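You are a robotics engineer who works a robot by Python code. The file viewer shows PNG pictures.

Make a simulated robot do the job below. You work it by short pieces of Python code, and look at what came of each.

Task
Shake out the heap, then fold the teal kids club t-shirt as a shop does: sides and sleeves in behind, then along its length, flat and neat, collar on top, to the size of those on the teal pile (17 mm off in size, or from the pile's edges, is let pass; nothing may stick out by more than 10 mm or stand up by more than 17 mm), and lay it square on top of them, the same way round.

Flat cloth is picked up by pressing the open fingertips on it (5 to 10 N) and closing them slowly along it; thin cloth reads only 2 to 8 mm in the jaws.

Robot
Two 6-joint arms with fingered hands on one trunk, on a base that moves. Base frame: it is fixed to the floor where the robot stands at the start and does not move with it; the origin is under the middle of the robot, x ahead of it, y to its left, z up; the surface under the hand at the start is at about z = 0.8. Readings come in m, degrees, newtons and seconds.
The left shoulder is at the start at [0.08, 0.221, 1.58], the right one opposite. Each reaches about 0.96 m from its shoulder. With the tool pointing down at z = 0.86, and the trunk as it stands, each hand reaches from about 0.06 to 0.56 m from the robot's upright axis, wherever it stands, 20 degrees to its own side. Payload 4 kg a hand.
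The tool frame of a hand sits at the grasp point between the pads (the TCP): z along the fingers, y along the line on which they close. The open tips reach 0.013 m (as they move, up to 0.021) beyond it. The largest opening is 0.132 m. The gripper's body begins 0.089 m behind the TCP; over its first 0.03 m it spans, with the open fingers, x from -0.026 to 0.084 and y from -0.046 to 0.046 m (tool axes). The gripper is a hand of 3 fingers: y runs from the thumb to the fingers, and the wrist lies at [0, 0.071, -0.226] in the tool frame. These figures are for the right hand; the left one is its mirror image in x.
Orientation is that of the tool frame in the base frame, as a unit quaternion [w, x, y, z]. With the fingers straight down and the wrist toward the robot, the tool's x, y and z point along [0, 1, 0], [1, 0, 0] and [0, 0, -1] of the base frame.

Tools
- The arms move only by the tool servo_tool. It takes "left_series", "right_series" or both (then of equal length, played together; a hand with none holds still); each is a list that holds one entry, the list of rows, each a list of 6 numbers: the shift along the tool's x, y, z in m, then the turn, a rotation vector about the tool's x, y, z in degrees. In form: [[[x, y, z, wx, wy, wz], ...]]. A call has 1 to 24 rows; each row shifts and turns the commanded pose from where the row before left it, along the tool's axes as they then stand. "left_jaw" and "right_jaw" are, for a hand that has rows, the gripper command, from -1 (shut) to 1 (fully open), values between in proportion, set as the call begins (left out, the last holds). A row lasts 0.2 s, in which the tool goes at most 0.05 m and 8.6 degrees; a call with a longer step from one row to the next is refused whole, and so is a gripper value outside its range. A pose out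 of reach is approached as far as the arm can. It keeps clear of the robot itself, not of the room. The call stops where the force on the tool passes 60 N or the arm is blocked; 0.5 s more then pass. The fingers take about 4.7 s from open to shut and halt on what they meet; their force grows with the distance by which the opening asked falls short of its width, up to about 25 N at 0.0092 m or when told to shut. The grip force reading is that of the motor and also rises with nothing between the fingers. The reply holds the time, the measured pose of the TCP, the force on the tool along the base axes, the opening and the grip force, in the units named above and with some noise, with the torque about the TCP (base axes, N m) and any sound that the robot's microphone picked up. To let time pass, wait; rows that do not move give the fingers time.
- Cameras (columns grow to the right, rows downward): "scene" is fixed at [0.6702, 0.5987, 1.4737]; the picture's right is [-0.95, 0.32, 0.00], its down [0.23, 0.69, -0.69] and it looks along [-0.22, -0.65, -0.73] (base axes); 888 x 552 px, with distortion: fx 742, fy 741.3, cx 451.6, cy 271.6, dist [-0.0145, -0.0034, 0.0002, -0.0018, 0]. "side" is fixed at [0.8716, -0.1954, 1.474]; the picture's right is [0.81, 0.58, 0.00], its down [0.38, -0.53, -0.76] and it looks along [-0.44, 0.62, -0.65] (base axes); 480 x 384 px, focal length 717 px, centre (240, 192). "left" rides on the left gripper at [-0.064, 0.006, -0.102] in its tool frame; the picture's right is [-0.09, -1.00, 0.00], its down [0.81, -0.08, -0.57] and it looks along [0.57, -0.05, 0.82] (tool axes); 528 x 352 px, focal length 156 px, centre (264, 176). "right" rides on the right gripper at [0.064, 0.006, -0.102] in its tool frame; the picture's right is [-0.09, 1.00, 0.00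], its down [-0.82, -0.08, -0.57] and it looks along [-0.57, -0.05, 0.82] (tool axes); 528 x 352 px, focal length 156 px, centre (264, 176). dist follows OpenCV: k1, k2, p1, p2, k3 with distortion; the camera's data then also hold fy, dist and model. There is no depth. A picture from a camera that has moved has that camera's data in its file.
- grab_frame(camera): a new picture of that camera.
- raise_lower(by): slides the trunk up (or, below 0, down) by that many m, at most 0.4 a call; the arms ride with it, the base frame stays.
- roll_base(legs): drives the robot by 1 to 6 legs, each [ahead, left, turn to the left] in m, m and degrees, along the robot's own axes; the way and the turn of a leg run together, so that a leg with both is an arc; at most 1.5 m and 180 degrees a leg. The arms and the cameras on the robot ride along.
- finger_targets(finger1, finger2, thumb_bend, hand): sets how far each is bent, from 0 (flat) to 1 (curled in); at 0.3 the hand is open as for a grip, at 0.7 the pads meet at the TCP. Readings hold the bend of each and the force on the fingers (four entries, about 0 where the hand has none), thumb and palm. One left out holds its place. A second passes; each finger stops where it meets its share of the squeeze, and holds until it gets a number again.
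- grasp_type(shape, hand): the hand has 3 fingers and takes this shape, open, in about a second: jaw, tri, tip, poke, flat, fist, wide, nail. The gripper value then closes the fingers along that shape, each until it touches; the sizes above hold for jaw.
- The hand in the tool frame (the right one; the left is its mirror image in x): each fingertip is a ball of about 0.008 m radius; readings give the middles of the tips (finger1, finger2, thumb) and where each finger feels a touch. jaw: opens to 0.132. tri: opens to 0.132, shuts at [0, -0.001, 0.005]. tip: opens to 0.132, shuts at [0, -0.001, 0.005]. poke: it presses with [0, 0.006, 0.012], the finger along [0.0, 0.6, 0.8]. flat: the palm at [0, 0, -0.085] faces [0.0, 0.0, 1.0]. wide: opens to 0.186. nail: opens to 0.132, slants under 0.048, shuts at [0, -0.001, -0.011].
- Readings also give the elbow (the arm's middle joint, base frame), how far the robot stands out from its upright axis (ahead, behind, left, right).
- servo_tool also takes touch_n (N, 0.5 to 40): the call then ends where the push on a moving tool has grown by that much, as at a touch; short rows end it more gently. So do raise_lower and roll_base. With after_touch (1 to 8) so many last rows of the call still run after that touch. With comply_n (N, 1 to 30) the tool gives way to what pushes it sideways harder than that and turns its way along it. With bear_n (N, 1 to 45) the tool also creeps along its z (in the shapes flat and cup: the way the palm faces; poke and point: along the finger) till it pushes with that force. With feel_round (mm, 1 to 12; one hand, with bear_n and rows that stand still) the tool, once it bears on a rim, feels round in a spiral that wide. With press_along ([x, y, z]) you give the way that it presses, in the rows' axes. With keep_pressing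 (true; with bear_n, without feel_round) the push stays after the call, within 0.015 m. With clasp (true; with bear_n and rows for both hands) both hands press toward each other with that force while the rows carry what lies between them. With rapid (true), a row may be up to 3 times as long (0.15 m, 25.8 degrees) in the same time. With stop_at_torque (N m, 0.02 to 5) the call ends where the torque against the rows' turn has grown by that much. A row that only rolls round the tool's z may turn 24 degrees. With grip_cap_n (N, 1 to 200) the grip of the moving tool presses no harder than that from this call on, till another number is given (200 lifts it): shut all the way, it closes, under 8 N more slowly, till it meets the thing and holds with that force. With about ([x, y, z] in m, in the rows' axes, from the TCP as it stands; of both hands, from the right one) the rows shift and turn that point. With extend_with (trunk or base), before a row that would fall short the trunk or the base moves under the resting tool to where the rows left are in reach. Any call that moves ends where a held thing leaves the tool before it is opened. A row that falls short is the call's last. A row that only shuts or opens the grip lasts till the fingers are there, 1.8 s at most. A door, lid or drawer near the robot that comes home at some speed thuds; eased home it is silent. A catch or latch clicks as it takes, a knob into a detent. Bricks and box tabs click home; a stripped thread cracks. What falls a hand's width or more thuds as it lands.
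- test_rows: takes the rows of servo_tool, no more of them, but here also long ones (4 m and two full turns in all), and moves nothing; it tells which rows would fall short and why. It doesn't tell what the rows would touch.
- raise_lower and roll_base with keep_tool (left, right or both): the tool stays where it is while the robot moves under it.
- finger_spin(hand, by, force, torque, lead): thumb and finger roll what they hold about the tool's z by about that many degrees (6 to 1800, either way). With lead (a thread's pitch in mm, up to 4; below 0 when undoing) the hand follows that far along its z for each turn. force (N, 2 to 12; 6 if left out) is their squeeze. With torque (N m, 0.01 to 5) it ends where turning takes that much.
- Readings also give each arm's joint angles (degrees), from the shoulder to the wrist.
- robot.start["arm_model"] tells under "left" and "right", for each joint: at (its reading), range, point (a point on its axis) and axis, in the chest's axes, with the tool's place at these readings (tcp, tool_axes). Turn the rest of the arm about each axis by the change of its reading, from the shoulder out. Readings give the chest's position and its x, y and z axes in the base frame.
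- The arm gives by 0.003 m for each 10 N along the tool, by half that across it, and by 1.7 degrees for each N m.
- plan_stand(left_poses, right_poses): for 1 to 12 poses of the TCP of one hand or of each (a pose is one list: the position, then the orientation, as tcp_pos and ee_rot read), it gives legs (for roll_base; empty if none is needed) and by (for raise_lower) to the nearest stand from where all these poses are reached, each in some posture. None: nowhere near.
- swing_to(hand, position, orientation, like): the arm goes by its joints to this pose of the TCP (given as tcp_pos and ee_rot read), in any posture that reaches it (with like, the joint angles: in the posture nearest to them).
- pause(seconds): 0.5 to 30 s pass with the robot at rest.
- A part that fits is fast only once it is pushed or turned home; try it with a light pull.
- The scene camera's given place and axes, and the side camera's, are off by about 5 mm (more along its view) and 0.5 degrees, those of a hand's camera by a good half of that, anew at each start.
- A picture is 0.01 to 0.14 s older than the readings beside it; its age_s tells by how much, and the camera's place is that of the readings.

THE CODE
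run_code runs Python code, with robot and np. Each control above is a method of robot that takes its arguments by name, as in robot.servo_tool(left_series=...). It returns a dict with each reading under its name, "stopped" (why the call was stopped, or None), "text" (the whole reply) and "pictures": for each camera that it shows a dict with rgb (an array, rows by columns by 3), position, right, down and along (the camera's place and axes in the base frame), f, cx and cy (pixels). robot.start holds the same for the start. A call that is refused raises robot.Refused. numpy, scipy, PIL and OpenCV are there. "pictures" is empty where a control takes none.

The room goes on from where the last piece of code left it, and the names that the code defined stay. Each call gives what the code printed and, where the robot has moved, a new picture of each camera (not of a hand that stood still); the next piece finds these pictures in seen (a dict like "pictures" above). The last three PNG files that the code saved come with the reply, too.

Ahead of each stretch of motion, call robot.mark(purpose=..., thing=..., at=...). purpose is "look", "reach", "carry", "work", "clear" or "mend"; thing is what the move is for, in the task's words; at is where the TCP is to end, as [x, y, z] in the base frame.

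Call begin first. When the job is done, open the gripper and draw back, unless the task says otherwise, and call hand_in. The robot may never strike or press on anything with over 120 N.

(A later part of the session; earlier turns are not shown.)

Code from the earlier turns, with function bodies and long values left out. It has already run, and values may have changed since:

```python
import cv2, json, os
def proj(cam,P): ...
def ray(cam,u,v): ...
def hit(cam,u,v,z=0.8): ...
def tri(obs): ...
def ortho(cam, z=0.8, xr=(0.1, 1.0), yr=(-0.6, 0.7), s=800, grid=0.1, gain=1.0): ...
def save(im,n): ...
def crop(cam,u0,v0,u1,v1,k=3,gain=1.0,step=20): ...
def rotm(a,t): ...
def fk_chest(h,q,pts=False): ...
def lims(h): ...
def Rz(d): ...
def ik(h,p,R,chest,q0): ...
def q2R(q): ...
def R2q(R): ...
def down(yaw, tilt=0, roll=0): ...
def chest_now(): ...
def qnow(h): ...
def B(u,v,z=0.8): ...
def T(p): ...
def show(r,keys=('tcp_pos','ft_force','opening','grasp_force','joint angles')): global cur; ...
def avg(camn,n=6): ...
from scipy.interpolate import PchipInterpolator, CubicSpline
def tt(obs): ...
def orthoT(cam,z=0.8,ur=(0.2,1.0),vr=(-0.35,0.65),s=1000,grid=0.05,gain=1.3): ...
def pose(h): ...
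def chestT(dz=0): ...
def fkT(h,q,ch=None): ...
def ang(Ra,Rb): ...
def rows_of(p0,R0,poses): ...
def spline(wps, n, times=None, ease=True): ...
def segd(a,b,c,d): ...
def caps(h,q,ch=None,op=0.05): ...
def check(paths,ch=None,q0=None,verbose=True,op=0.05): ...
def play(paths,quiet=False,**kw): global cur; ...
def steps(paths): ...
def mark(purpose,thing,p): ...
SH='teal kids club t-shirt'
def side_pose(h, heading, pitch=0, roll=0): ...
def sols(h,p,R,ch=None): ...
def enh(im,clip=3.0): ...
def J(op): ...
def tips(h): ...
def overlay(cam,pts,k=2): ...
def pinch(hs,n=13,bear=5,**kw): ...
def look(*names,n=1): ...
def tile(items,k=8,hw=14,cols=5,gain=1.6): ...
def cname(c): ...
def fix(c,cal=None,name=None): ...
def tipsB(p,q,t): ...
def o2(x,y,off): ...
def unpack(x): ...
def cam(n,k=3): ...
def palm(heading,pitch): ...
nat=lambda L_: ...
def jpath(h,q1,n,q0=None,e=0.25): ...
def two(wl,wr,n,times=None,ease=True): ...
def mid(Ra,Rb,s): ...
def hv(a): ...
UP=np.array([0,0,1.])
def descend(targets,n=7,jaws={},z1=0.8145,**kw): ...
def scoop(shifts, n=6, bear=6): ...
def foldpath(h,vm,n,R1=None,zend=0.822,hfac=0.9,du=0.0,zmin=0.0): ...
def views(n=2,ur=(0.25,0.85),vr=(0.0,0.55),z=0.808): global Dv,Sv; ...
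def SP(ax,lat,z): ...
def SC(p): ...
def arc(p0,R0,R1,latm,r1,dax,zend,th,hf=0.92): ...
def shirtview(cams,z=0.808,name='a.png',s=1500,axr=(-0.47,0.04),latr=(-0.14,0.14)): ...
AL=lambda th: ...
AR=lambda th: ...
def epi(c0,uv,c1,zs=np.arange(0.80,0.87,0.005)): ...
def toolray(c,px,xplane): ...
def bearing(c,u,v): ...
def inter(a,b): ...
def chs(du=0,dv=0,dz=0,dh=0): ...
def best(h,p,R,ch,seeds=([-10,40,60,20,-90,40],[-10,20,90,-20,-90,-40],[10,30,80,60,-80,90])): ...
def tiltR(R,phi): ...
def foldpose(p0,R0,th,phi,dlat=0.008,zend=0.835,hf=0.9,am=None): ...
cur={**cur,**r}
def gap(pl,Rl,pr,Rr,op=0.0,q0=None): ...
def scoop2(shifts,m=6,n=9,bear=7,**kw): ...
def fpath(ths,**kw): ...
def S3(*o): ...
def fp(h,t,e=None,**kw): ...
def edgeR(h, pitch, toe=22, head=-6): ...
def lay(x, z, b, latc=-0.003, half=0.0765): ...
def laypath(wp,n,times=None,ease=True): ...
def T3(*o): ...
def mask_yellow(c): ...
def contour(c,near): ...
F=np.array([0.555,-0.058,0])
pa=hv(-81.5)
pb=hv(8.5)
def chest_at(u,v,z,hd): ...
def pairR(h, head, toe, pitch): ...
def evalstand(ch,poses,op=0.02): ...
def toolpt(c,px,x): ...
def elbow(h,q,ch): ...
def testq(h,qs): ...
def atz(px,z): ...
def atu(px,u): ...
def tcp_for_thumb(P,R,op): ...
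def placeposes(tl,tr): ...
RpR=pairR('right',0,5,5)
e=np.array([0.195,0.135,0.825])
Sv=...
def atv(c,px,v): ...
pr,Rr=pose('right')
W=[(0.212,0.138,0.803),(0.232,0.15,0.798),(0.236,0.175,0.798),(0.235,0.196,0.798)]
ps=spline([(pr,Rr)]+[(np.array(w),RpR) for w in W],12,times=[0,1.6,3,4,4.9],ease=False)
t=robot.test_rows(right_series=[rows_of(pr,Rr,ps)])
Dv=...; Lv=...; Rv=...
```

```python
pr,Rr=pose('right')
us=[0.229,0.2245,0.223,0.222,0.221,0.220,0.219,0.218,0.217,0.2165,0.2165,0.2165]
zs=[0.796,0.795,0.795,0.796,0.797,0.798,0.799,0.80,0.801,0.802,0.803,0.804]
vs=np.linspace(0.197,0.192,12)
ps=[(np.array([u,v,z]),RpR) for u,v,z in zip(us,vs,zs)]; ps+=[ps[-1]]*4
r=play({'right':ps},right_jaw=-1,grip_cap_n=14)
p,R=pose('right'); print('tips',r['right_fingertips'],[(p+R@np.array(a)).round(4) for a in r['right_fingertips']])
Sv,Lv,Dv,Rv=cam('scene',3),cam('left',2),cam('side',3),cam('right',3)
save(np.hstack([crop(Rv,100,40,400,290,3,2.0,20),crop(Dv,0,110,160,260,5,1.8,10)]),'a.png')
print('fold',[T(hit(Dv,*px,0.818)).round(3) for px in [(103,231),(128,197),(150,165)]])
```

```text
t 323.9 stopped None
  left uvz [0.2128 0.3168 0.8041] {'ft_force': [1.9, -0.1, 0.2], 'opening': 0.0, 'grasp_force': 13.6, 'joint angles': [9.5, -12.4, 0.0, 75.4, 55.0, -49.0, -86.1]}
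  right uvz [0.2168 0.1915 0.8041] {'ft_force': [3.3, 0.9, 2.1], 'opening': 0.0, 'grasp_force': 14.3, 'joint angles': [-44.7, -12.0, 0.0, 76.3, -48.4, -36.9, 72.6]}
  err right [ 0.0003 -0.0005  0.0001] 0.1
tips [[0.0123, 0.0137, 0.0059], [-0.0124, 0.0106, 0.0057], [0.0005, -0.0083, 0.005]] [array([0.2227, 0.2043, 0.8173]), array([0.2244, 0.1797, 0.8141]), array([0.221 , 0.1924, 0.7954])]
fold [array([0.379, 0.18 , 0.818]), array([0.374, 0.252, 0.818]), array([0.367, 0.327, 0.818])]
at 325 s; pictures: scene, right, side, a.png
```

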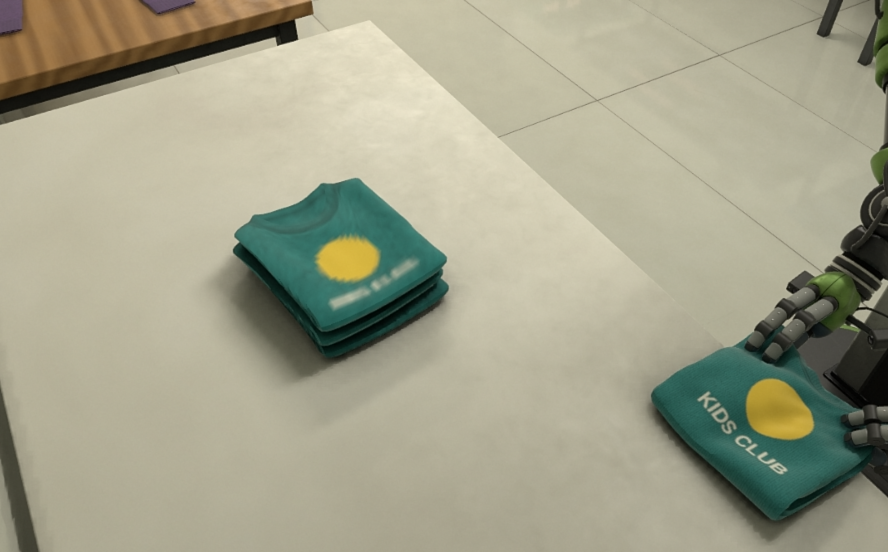

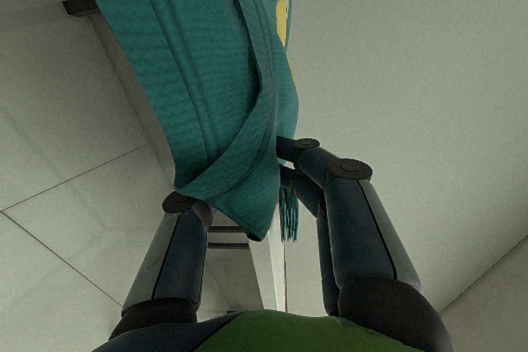

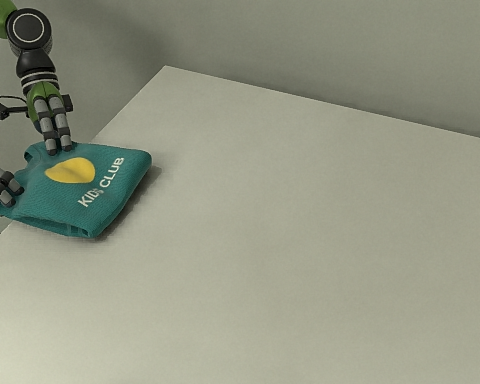

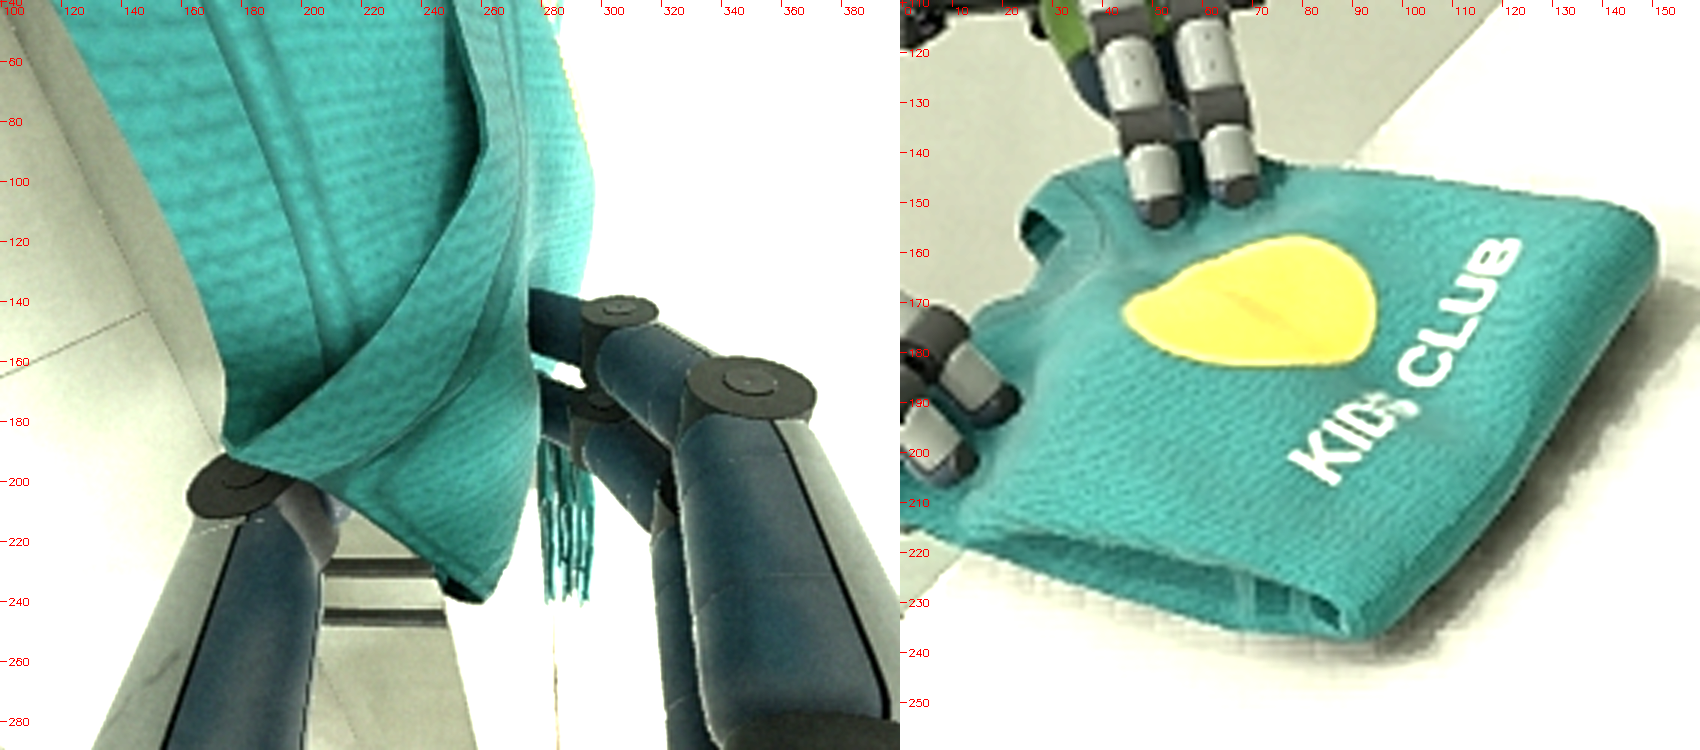

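```python
G={h:pose(h) for h in ('left','right')}; O=(G['left'][0]+G['right'][0])/2; H0=1.5
def pk(c,head,pitch):
    M=Rz(head)@rotm([0,1,0],np.radians(pitch))@Rz(-H0)
    return {h:(np.array(c,float)+M@(G[h][0]-O),M@G[h][1]) for h in G}
def pkpath(wps,n,times=None,ease=0.35):
    W=np.array(wps,float); times=np.arange(len(W)) if times is None else np.array(times,float)
    f=PchipInterpolator(times/times[-1],W); s=np.arange(1,n+1)/n; s=s-ease*np.sin(2*np.pi*s)/(2*np.pi)
    P=[pk(w[:3],w[3],w[4]) for w in f(np.clip(s,0,1))]
    return {h:[a[h] for a in P] for h in G}
lift=[(*O,H0,0),(0.222,0.254,0.85,H0,13),(0.25,0.254,0.905,H0,28),(0.295,0.254,0.955,H0,42),(0.335,0.256,0.995,H0,48)]
P1=pkpath(lift,12); steps(P1); Q1=check(P1,op=0.005)
base=T(np.r_[cur['robot x, y, heading'][:2],0]); STAND=np.array([0.09,-0.31,0])
HANG=F-0.025*pa+[0,0,1.04]; hang_now=HANG-STAND+base; print(base,hang_now)
turn=[lift[-1],(0.335,0.30,1.025,22,48),(0.29,0.39,1.04,58,48),(*hang_now,98.5,48)]
P2=pkpath(turn,22,times=[0,1,2.3,3.8]); 
Q2=check(P2,q0={h:Q1[h][-1] for h in Q1},op=0.005)
t=robot.test_rows(**{h+'_series':[rows_of(*pose(h),P1[h][1::3]+P2[h][1::2])] for h in G}); print(t['text'])
print([elbow('left',q,chestT())[:2] for q in Q2['left'][::3]])
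```

```text
left 12 max step 0.0299 6.91
right 12 max step 0.0298 6.91
left maxerr 0.0056 at 11 qmin [   5.  -13.   78.   34. -115.  -80.] qmax [  9.  15.  98.  51. -52. -20.] maxdq 10.3 end [   5.   15.   91.   38. -115.  -20.]
right maxerr 0.0054 at 11 qmin [ -44.  -14.   80.  -40. -115.   21.] qmax [-23.  17. 105.   4. -40.  64.] maxdq 12.5 end [ -23.   17.   97.    4. -115.   21.]
arm gap [ 0.054 11.     4.     4.   ]
[-0.25919086  0.21513202  0.        ] [0.2021139  0.49185742 1.04      ]
left maxerr 0.0054 at 0 qmin [  -5.  -31.   93.    4. -115.  -18.] qmax [ 10.  14. 144.  40. -76.  73.] maxdq 5.3 end [ -5. -31. 144.   4. -76.  73.]
right maxerr 0.0141 at 6 qmin [ -42.   18.   56.   -1. -115.  -59.] qmax [ -23.   47.   97.    4. -107.   19.] maxdq 5.6 end [ -42.   47.   56.   -1. -107.  -59.]
arm gap [0.054 0.    4.    4.   ]
left hand would fall short: row 5 (row 5: joint 5 at its end (1 is at the shoulder); short by 0.021 m and 4.0 degrees; another posture of the arm reaches the last pose; with extend_with the robot looks for a place from which the rows are in reach)
right hand would fall short: row 5, 6, 7, 8, 9, 10, 11, 12 (row 5: joint 5 at its end (1 is at the shoulder); short by 0.024 m and 4.0 degrees; another posture of the arm reaches the last pose; with extend_with the robot looks for a place from which the rows are in reach)
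left fingertips at the last pose, as now bent (base frame): [[0.046, 0.509, 1.049], [0.026, 0.515, 1.036], [0.041, 0.496, 1.03]]
right fingertips at the last pose, as now bent (base frame): [[0.135, 0.554, 1.044], [0.158, 0.561, 1.041], [0.153, 0.542, 1.031]]
[array([0.203, 0.233]), array([0.182, 0.233]), array([0.151, 0.231]), array([0.089, 0.222]), array([0.017, 0.211]), array([-0.037,  0.211]), array([-0.069,  0.221]), array([-0.086,  0.234])]
at 325 s; pictures: scene, side
```

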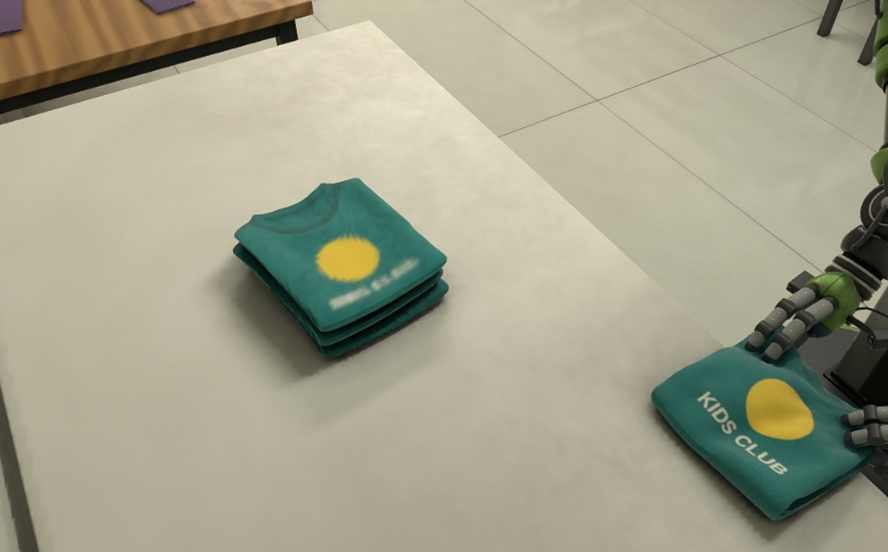

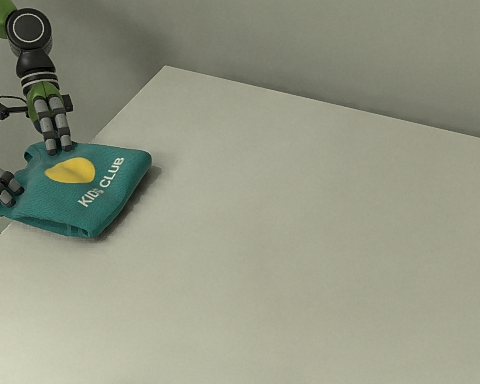

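```python
lift=[(*O,H0,0),(0.222,0.254,0.85,H0,12),(0.25,0.254,0.905,H0,25),(0.295,0.254,0.955,H0,35),(0.338,0.256,0.99,H0,39)]
P1=pkpath(lift,12); Q1=check(P1,op=0.005)
HANG=F-0.025*pa+[0,0,1.04]; hang_now=HANG-STAND+base
turn=[lift[-1],(0.34,0.30,1.01,22,39),(0.295,0.39,1.03,58,39),(*hang_now,98.5,42)]
P2=pkpath(turn,22,times=[0,1,2.3,3.8]); Q2=check(P2,q0={h:Q1[h][-1] for h in Q1},op=0.005)
t=robot.test_rows(**{h+'_series':[rows_of(*pose(h),P1[h][1::3]+P2[h][1::2])] for h in G}); print(t['text'][:400])
if t['text'].startswith('every'):
    mark('carry',SH,F+0.158*pa+[0,0,0.885])
    r=play(P1); print(r['left_fingertips'],r['right_fingertips'])
    Sv,Lv,Dv,Rv=cam('scene',2),cam('left',2),cam('side',3),cam('right',2)
    save(np.hstack([crop(Sv,620,250,888,552,3,1.8),crop(Dv,0,0,230,302,3,1.8)]),'a.png')
```

```text
left maxerr 0.0000 at 7 qmin [   6.  -13.   78.   34. -109.  -80.] qmax [  9.  12.  99.  51. -52. -26.] maxdq 9.1 end [   6.   12.   93.   36. -109.  -26.]
right maxerr 0.0000 at 0 qmin [ -44.  -14.   80.  -41. -107.   20.] qmax [-24.  13. 106.   0. -40.  64.] maxdq 11.1 end [ -24.   13.  101.    0. -107.   20.]
arm gap [ 0.056 11.     4.     4.   ]
left maxerr 0.0000 at 11 qmin [ -11.  -31.   95.   -5. -109.  -25.] qmax [  8.  11. 142.  36. -78.  76.] maxdq 6.7 end [-11. -31. 142.  -5. -78.  76.]
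right maxerr 0.0000 at 11 qmin [ -40.   13.   60.    1. -108.  -59.] qmax [ -23.   44.  100.    6. -105.   18.] maxdq 5.5 end [ -40.   44.   60.    4. -105.  -59.]
arm gap [ 0.056 10.     4.     4.   ]
every row is in reach
left fingertips at the last pose, as now bent (base frame): [[0.047, 0.508, 1.049], [0.026, 0.515, 1.038], [0.041, 0.497, 1.029]]
right fingertips at the last pose, as now bent (base frame): [[0.135, 0.554, 1.045], [0.158, 0.561, 1.042], [0.152, 0.543, 1.031]]
t 328.3 stopped None
  left uvz [0.3367 0.3195 0.9899] {'ft_force': [0.7, -0.2, -0.3], 'opening': 0.0, 'grasp_force': 14.0, 'joint angles': [5.7, 11.3, 0.0, 94.8, 35.7, -109.3, -26.3]}
  right uvz [0.3403 0.1938 0.9892] {'ft_force': [1.2, 1.2, -1.1], 'opening': 0.0, 'grasp_force': 13.7, 'joint angles': [-24.1, 12.0, 0.0, 102.1, 0.2, -107.1, 20.3]}
  err left [ 0.0006  0.0008 -0.0003] 0.1
  err right [ 0.0004  0.0004 -0.0006] 0.2
[[-0.0121, 0.0077, 0.0064], [0.012, 0.0084, 0.0059], [-0.0002, -0.0121, 0.0047]] [[0.0114, 0.0133, 0.0056], [-0.0112, 0.0101, 0.0059], [0.0005, -0.0083, 0.005]]
at 331 s; pictures: scene, right, left, side, a.png
```

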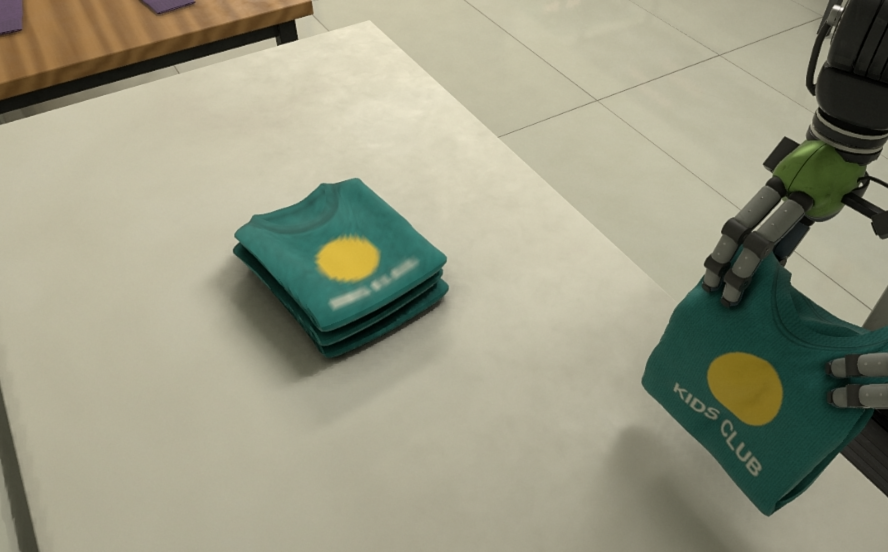

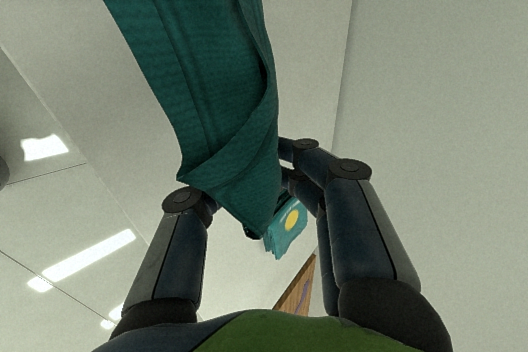

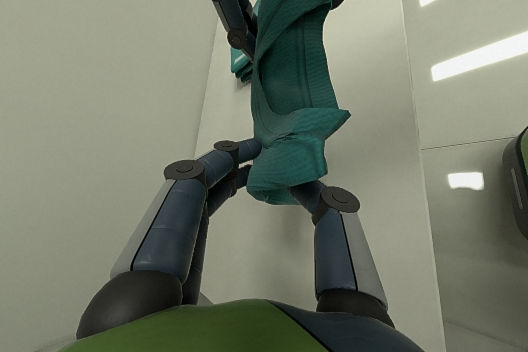

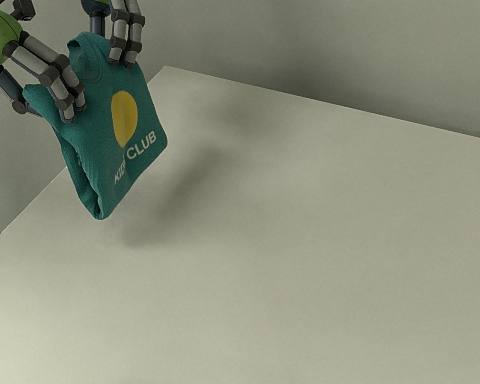

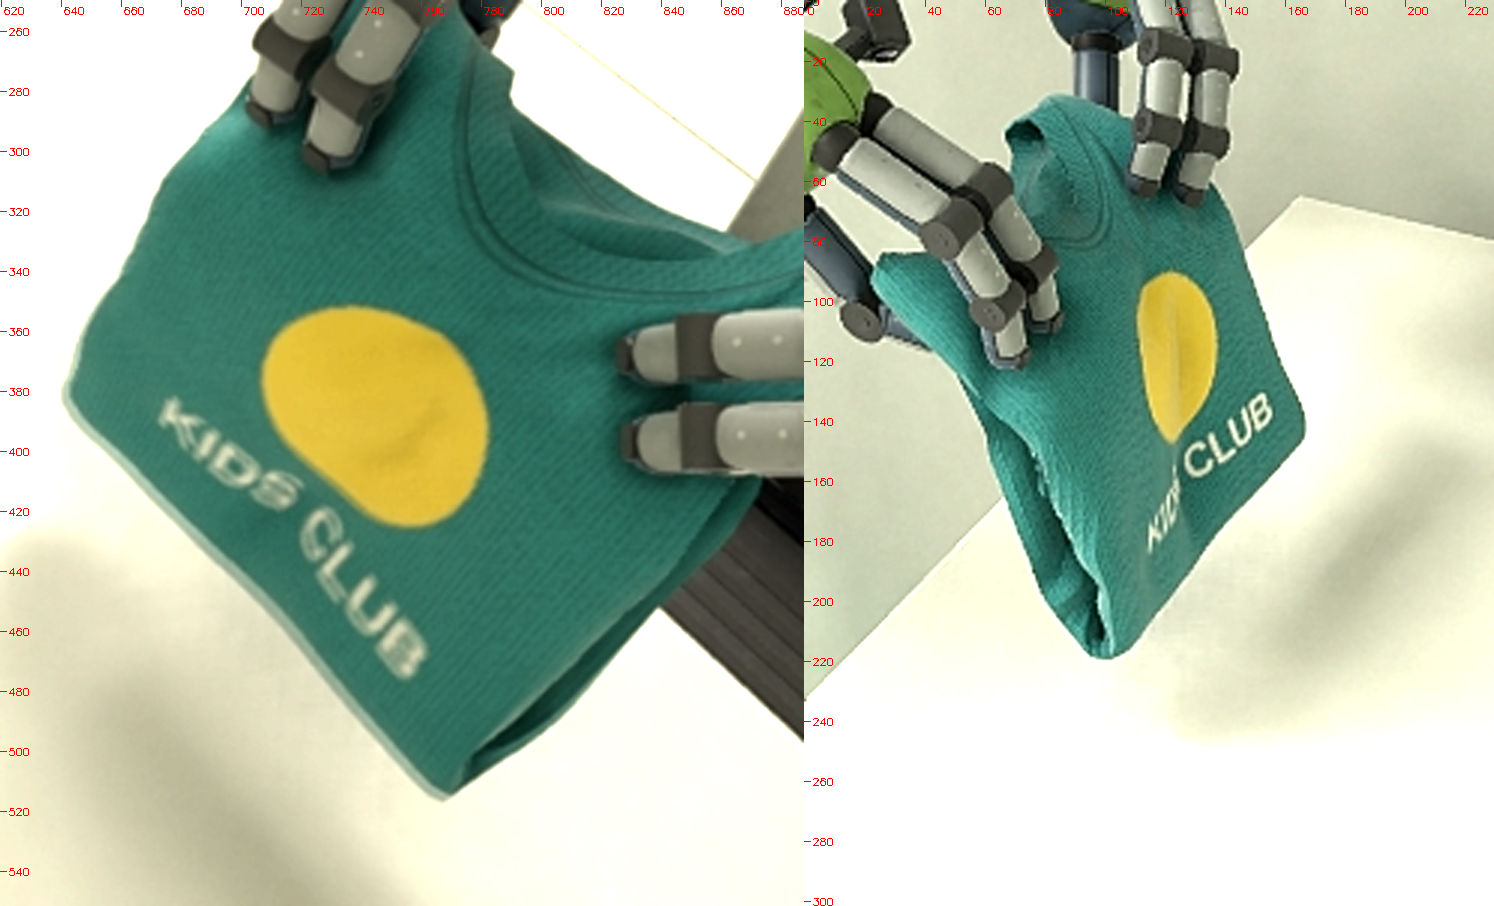

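```python
print('fold R',T3((Sv,641,383),(Dv,100,217)),'fold L',T3((Sv,768,515),(Dv,166,144)))
r=play(P2); print(r['left_fingertips'],r['right_fingertips'])
```

```text
fold R (array([0.3859, 0.1719, 0.8501]), [2.7, 2.1]) fold L (array([0.3887, 0.3406, 0.854 ]), [0.0, 0.0])
t 336.4 stopped None
  left uvz [0.1404 0.4822 1.0401] {'ft_force': [1.6, -0.6, -2.1], 'opening': 0.0, 'grasp_force': 14.4, 'joint angles': [-11.4, -31.5, 0.0, 143.2, -5.0, -77.5, 77.1]}
  right uvz [0.263  0.5002 1.04  ] {'ft_force': [1.4, 0.5, 0.5], 'opening': 0.0, 'grasp_force': 14.5, 'joint angles': [-40.6, 42.7, 0.0, 62.5, 4.4, -106.2, -59.0]}
  err left [ 0.0002 -0.0001 -0.0001] 0.2
  err right [-0.001  -0.0012  0.0002] 0.6
[[-0.012, 0.0077, 0.0068], [0.012, 0.0084, 0.0059], [-0.0002, -0.0121, 0.0047]] [[0.0114, 0.0133, 0.0056], [-0.0112, 0.0101, 0.0059], [-0.0001, -0.0079, 0.0044]]
at 337 s; pictures: scene, right, left, side
```

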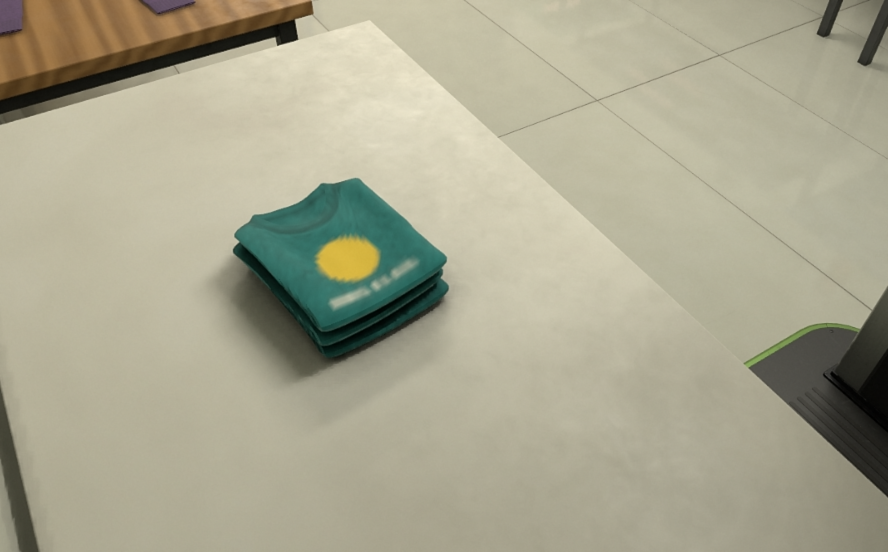

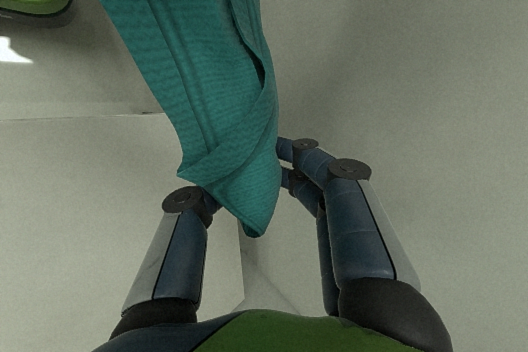

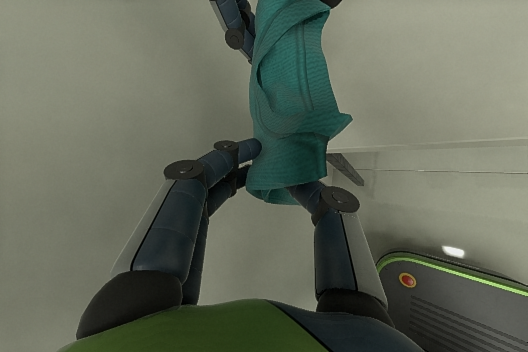

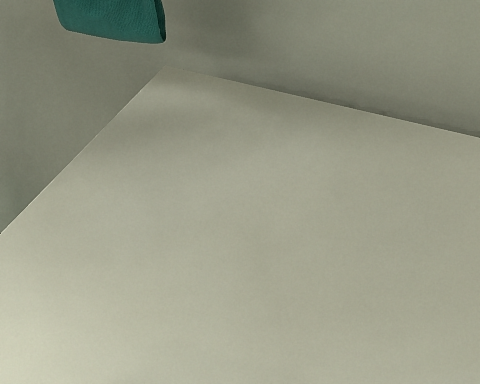

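```python
REF=cam('scene',8)
hd=cur['robot x, y, heading'][2]-12.2
d=Rz(-hd)@(STAND-base); print(d,hd)
mark('carry',SH,HANG)
r=robot.roll_base(legs=[[float(d[0]),float(d[1]),0]]); show(r); print(T(np.r_[r['robot x, y, heading'][:2],0]),r['robot x, y, heading'],r['stands out'])
print(r['left_fingertips'],r['right_fingertips'])
```

```text
[ 0.3464365  -0.52695317  0.        ] 0.3000000000000007
t 342.2 stopped None
  left uvz [ 0.4824 -0.0541  1.0403] {'ft_force': [1.4, -0.1, -2.1], 'opening': 0.0, 'grasp_force': 14.2, 'joint angles': [-11.4, -31.5, 0.0, 143.2, -5.0, -77.5, 77.1]}
  right uvz [ 0.6052 -0.037   1.0399] {'ft_force': [1.0, 0.4, 0.6], 'opening': 0.0, 'grasp_force': 13.8, 'joint angles': [-40.6, 42.7, 0.0, 62.4, 4.5, -106.1, -58.9]}
[ 0.07641524 -0.31567773  0.        ] [0.1414, -0.2924, 11.7] [0.61, 0.29, 0.31, 0.32]
[[-0.012, 0.0077, 0.0068], [0.012, 0.0084, 0.0059], [-0.0002, -0.0121, 0.0047]] [[0.0114, 0.0133, 0.0056], [-0.0112, 0.0101, 0.0059], [-0.0001, -0.0079, 0.0044]]
at 343 s; pictures: scene, right, left, side
```

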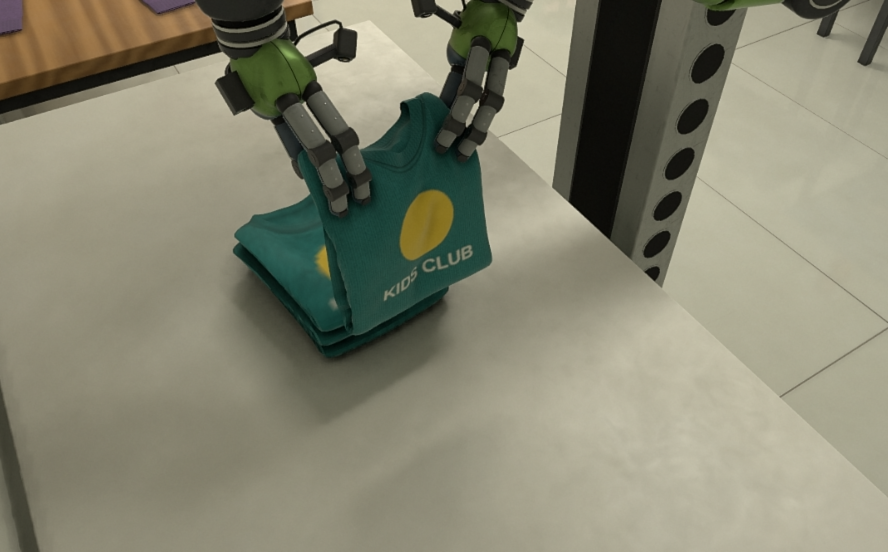

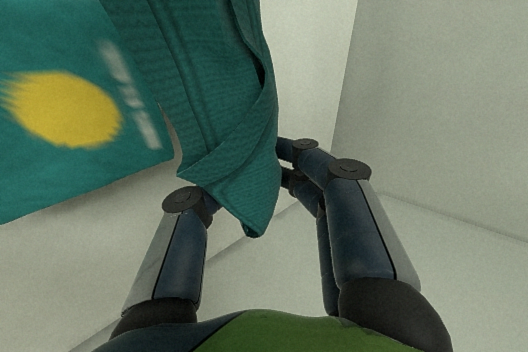

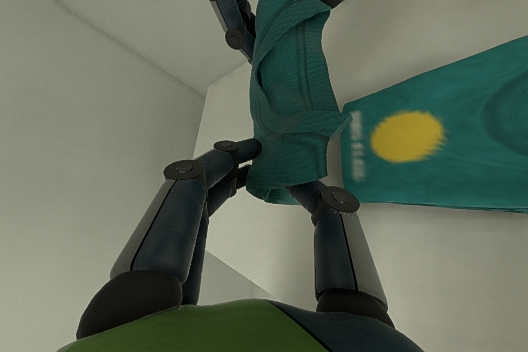

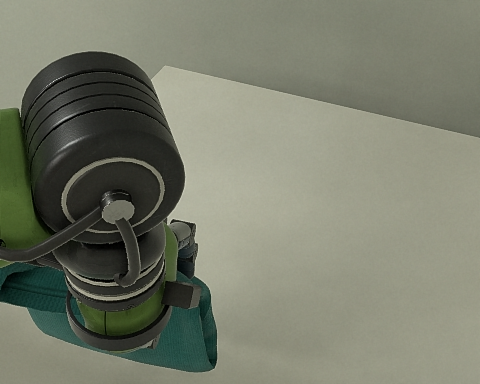

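```python
def pileview(cams,z,name='a.png',s=2000,ar=(-0.27,0.05),lr=(-0.125,0.125),ret=False):
    # picture up = toward the fold end (+), picture left = near side ; labels: -along , lateral (+ = near)
    M=np.stack([-pa,-pb,UP],1); ims=[]
    for c,zz in zip(cams,z if hasattr(z,'__len__') else [z]*len(cams)):
        d=dict(c); d['position']=(T(c['position'])-F)@M
        for k in ('right','down','along'): d[k]=T(c[k])@M
        ims.append(ortho(d,zz,ar,lr,s,0.02,1.6))
    im=np.hstack(ims)
    if ret: return im
    save(im,name)
def PC(p): d=np.array(p)-F; return np.array([d@pa,d@pb,p[2]]).round(4)
Sv,Lv,Rv,Dv=cam('scene',4),cam('left',4),cam('right',4),cam('side',3)
pileview([REF,Lv,Rv],0.853)
im=Sv['rgb'].copy()
im=crop(Sv,280,80,520,350,4,1.6)
for h in G:
    p,R=pose(h)
    for a in cur[h+'_fingertips']:
        uv=proj(Sv,B(*(p+R@np.array(a)))); cv2.circle(im,(int((uv[0]-280+.5)*4),int((uv[1]-80+.5)*4)),4,(255,0,0),-1)
save(im,'b.png')
print('fold far',T3((Sv,355,335),(Dv,214,369)))
```

```text
fold far (array([ 0.6245, -0.0021,  0.8897]), [2.7, 2.7])
at 346 s; pictures: a.png, b.png
```

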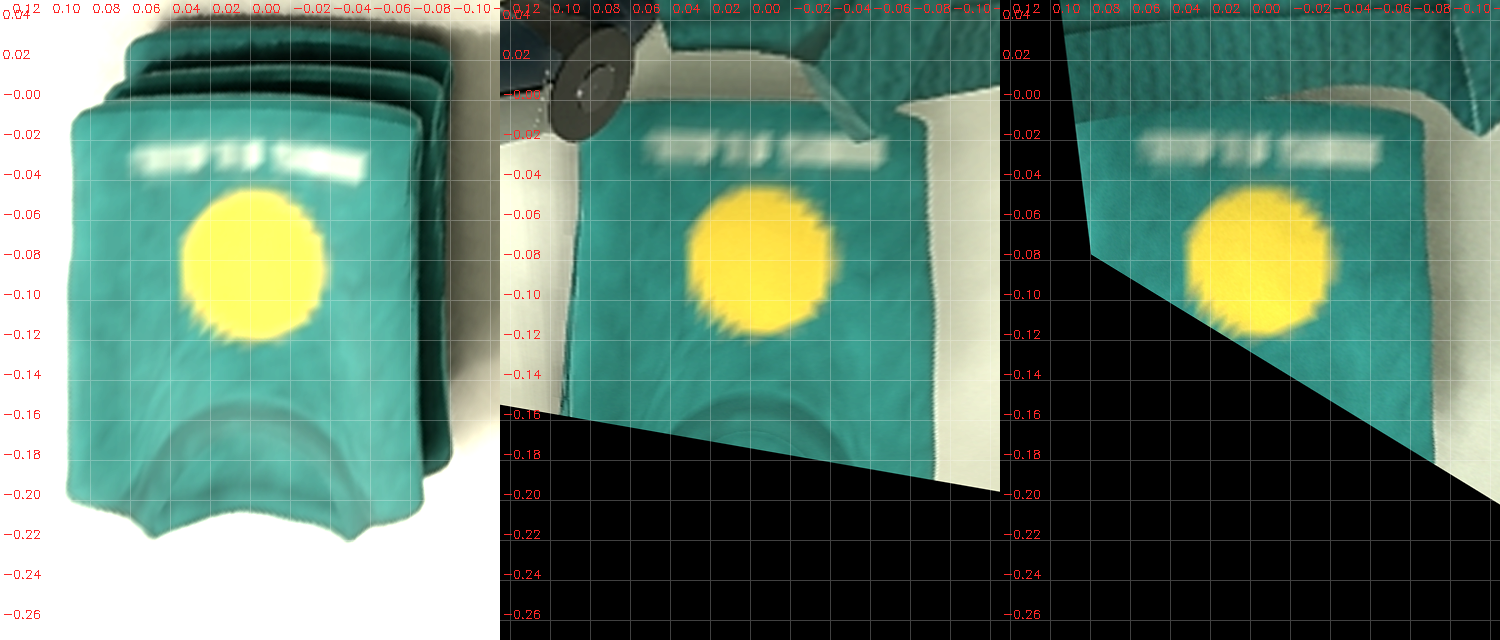

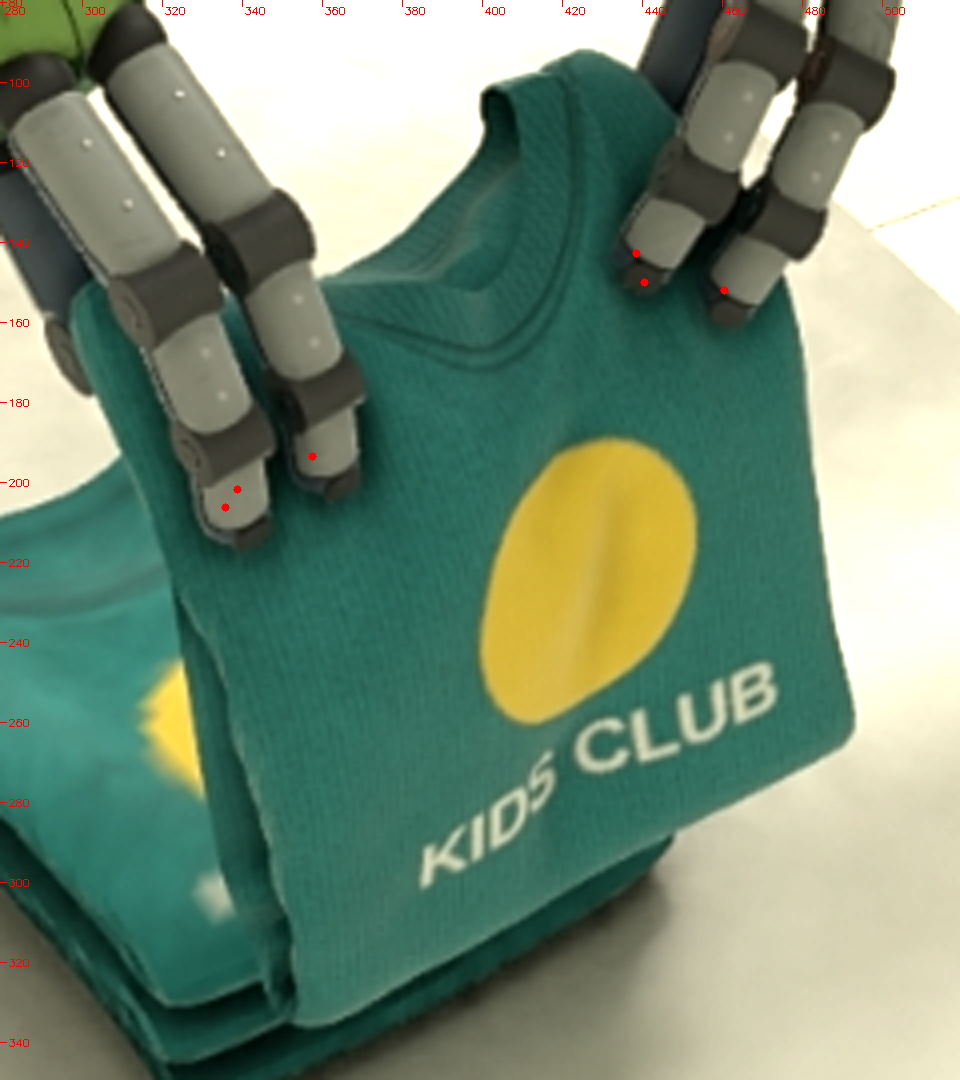

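```python
def PP_(along,lat,z): return F+along*pa+lat*pb+[0,0,z]
cO=(pose('left')[0]+pose('right')[0])/2; dv_=pose('right')[0]-pose('left')[0]
hnow=np.degrees(np.arctan2(dv_[1],dv_[0]))-np.degrees(np.arctan2(*(G['right'][0]-G['left'][0])[[1,0]]))+H0; print(PC(cO),hnow)
lay_=[(*cO,hnow,42),(*PP_(0.012,0,1.025),98.5,42),(*PP_(0.04,0.001,1.006),98.5,42),(*PP_(0.082,0.001,0.978),98.5,40),(*PP_(0.12,0.001,0.938),98.5,36),(*PP_(0.143,0.001,0.902),98.5,33)]
P3=pkpath(lay_,18,times=[0,1.3,2.4,3.6,4.8,5.8],ease=0.25); steps(P3); fin=pk(PP_(0.154,0.001,0.882),98.5,31)
Q3=check({h:P3[h]+[fin[h]] for h in P3},op=0.005)
t=robot.test_rows(**{h+'_series':[rows_of(*pose(h),P3[h]+[fin[h]])] for h in G}); print(t['text'][:500])
if t['text'].startswith('every'):
    mark('carry',SH,PP_(0.154,0,0.882))
    r=play(P3); print(r['left_fingertips'],r['right_fingertips'])
    Sv,Lv,Rv=cam('scene',4),cam('left',2),cam('right',2)
    save(np.hstack([crop(REF,210,130,480,380,3,1.5),crop(Sv,210,130,480,380,3,1.5)]),'a.png')
    pileview([REF,Sv],[0.851,0.871],'b.png')
```

```text
[-0.014  -0.0092  1.0401] 97.54946575904671
left 18 max step 0.0176 1.28
right 18 max step 0.0176 1.28
left maxerr 0.0000 at 18 qmin [-47. -30.  99. -31. -78.  78.] qmax [-12. -10. 142.  -6. -74. 116.] maxdq 5.9 end [-47. -10.  99. -31. -74. 116.]
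right maxerr 0.0000 at 17 qmin [ -40.   30.   53.    4. -105.  -82.] qmax [-21.  43.  65.  14. -83. -60.] maxdq 4.4 end [-21.  31.  53.  14. -83. -82.]
arm gap [ 0.051 15.     1.     1.   ]
every row is in reach
left fingertips at the last pose, as now bent (base frame): [[0.563, -0.1, 0.891], [0.542, -0.092, 0.882], [0.556, -0.108, 0.871]]
right fingertips at the last pose, as now bent (base frame): [[0.653, -0.053, 0.889], [0.675, -0.045, 0.886], [0.669, -0.061, 0.873]]
t 350.3 stopped None
  left uvz [ 0.5144 -0.2089  0.9031] {'ft_force': [1.4, -0.2, -1.7], 'opening': 0.0, 'grasp_force': 14.7, 'joint angles': [-46.5, -13.2, 0.0, 105.7, -29.4, -74.5, 114.1]}
  right uvz [ 0.6385 -0.1899  0.9018] {'ft_force': [1.6, 0.0, 1.1], 'opening': 0.0, 'grasp_force': 13.6, 'joint angles': [-23.5, 29.1, 0.0, 59.8, 12.1, -88.3, -78.4]}
  err left [-0.0008 -0.0001  0.0009] 0.3
  err right [-0.0006 -0.0002  0.    ] 0.3
[[-0.012, 0.0077, 0.0068], [0.012, 0.0084, 0.0059], [-0.0002, -0.0121, 0.0047]] [[0.0114, 0.0133, 0.0056], [-0.0112, 0.0101, 0.0059], [-0.0001, -0.0079, 0.0044]]
at 350 s; pictures: scene, right, left, side, a.png, b.png
```

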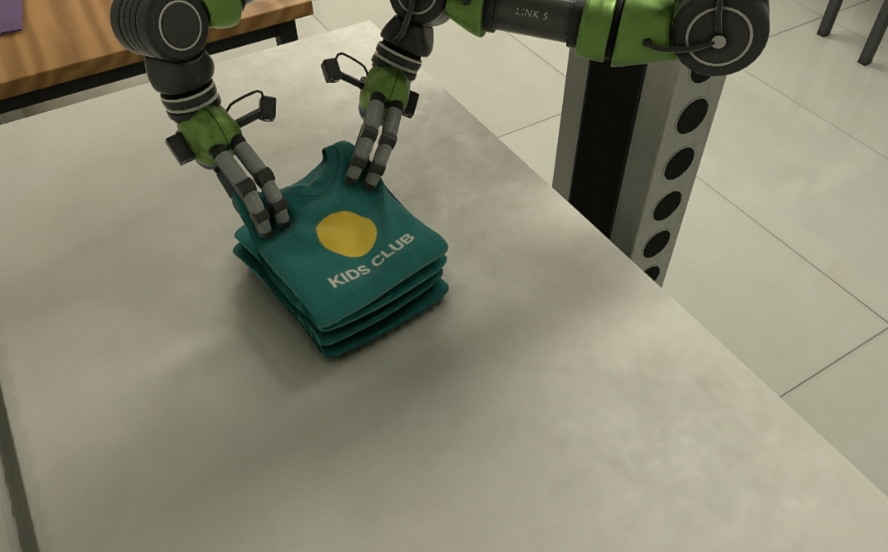

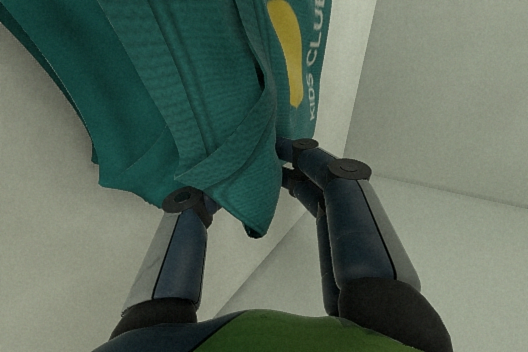

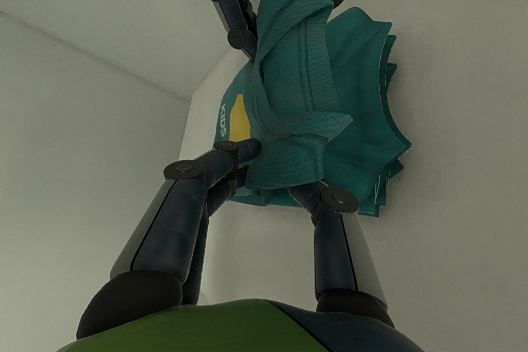

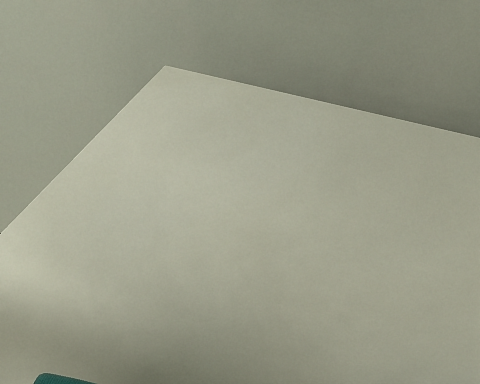

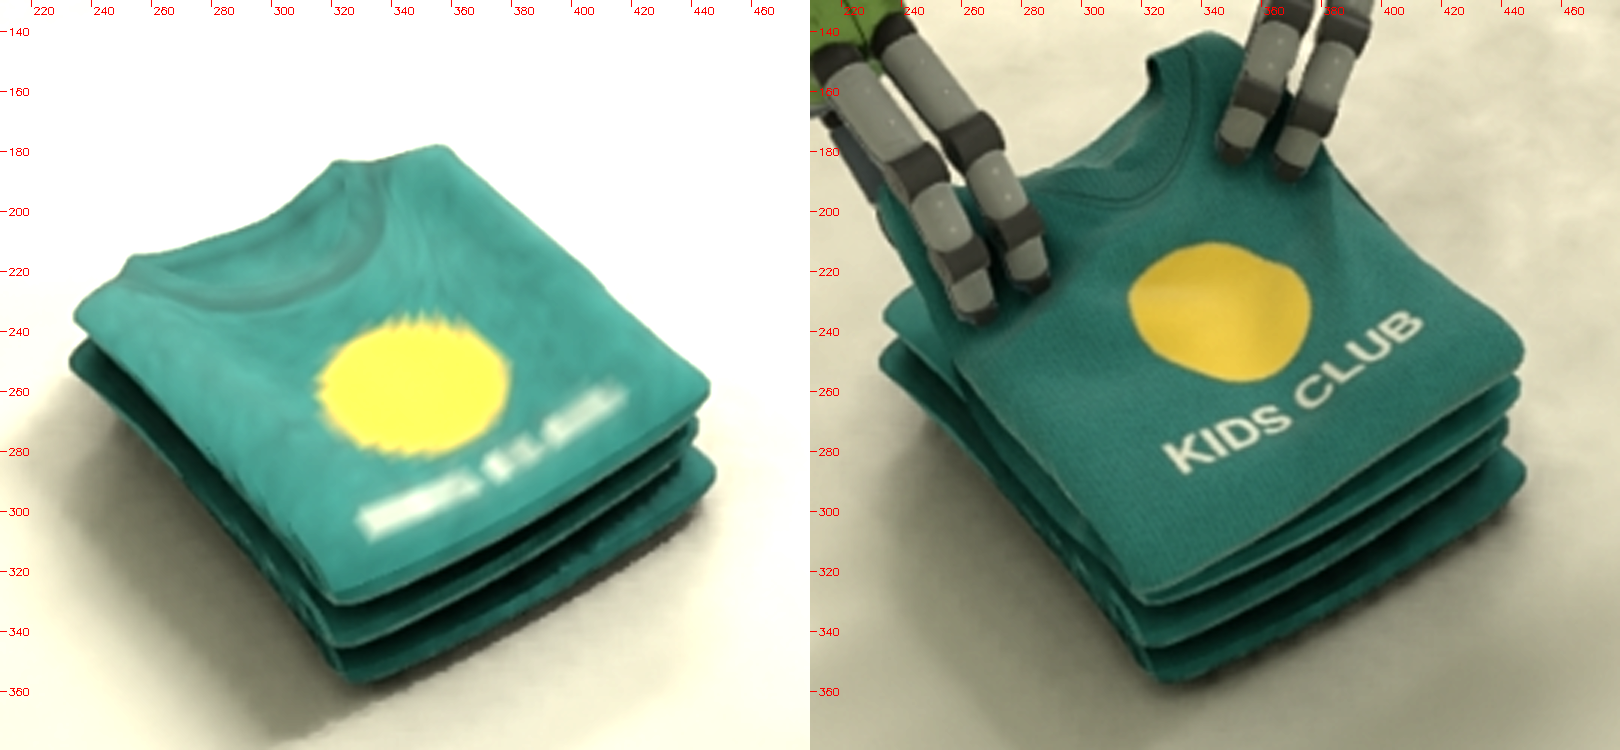

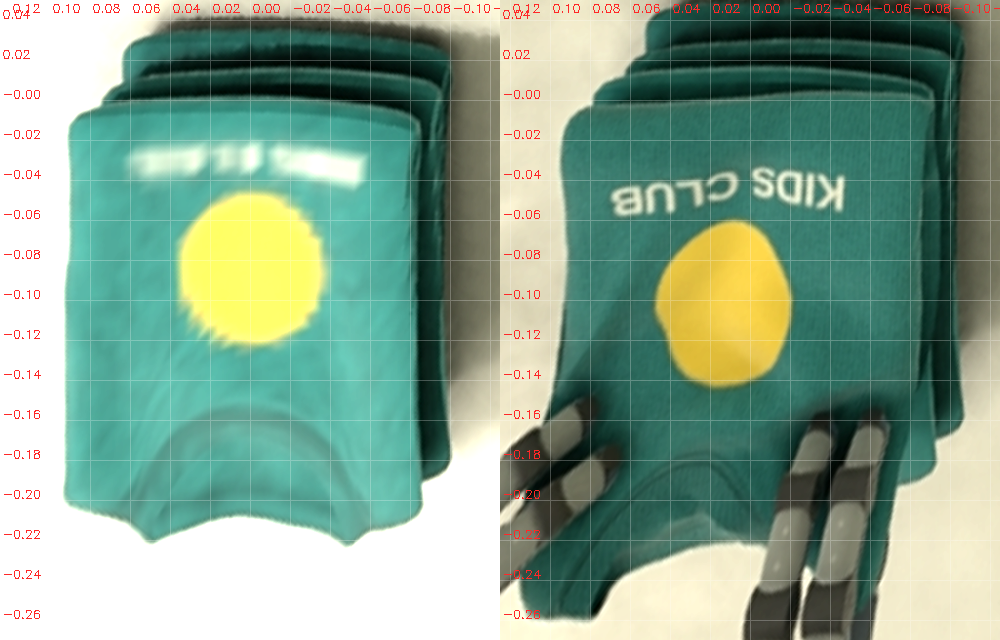

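```python
Dv=cam('side',4); Lv,Rv=cam('left',4),cam('right',4)
save(np.hstack([crop(Dv,10,344,130,384,6,1.8,10)[np.r_[0:240,[239]*480]],crop(Lv,190,30,310,210,4,2.0,10),crop(Rv,240,0,360,180,4,1.8,10)]),'a.png')
P,e=T3((Sv,446,243),(Dv,40,375)); print('near fold corner',PC(P),e)
for h in G: print(h,PC(pose(h)[0]))
for z in (0.862,0.867,0.872): print(z,'far corner',PC(T(hit(Sv,318,325,z))),'fold mid',PC(T(hit(Sv,388,291,z))),'near corner',PC(T(hit(Sv,445,253,z))),'| pile',[PC(T(hit(REF,*px,z-0.018))) for px in [(321,330),(388,300),(445,262)]])
```

```text
near fold corner [ 0.0039 -0.0828  0.8845] [0.4, 0.5]
left [ 0.1433 -0.0625  0.9031]
right [0.1428 0.0631 0.9018]
0.862 far corner [0.0115 0.0863 0.862 ] fold mid [0.0037 0.     0.862 ] near corner [ 0.0098 -0.0865  0.862 ] | pile [array([0.0175, 0.0814, 0.844 ]), array([ 6.40e-03, -6.00e-04,  8.44e-01]), array([ 0.0121, -0.0882,  0.844 ])]
0.867 far corner [0.0076 0.088  0.867 ] fold mid [-2.00e-04  2.50e-03  8.67e-01] near corner [ 0.0059 -0.0833  0.867 ] | pile [array([0.0136, 0.0831, 0.849 ]), array([0.0027, 0.0017, 0.849 ]), array([ 0.0083, -0.0852,  0.849 ])]
0.872 far corner [0.0036 0.0898 0.872 ] fold mid [-0.004   0.0049  0.872 ] near corner [ 0.002  -0.0802  0.872 ] | pile [array([0.0098, 0.0848, 0.854 ]), array([-0.0011,  0.0041,  0.854 ]), array([ 0.0045, -0.0821,  0.854 ])]
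at 350 s; pictures: a.png
```

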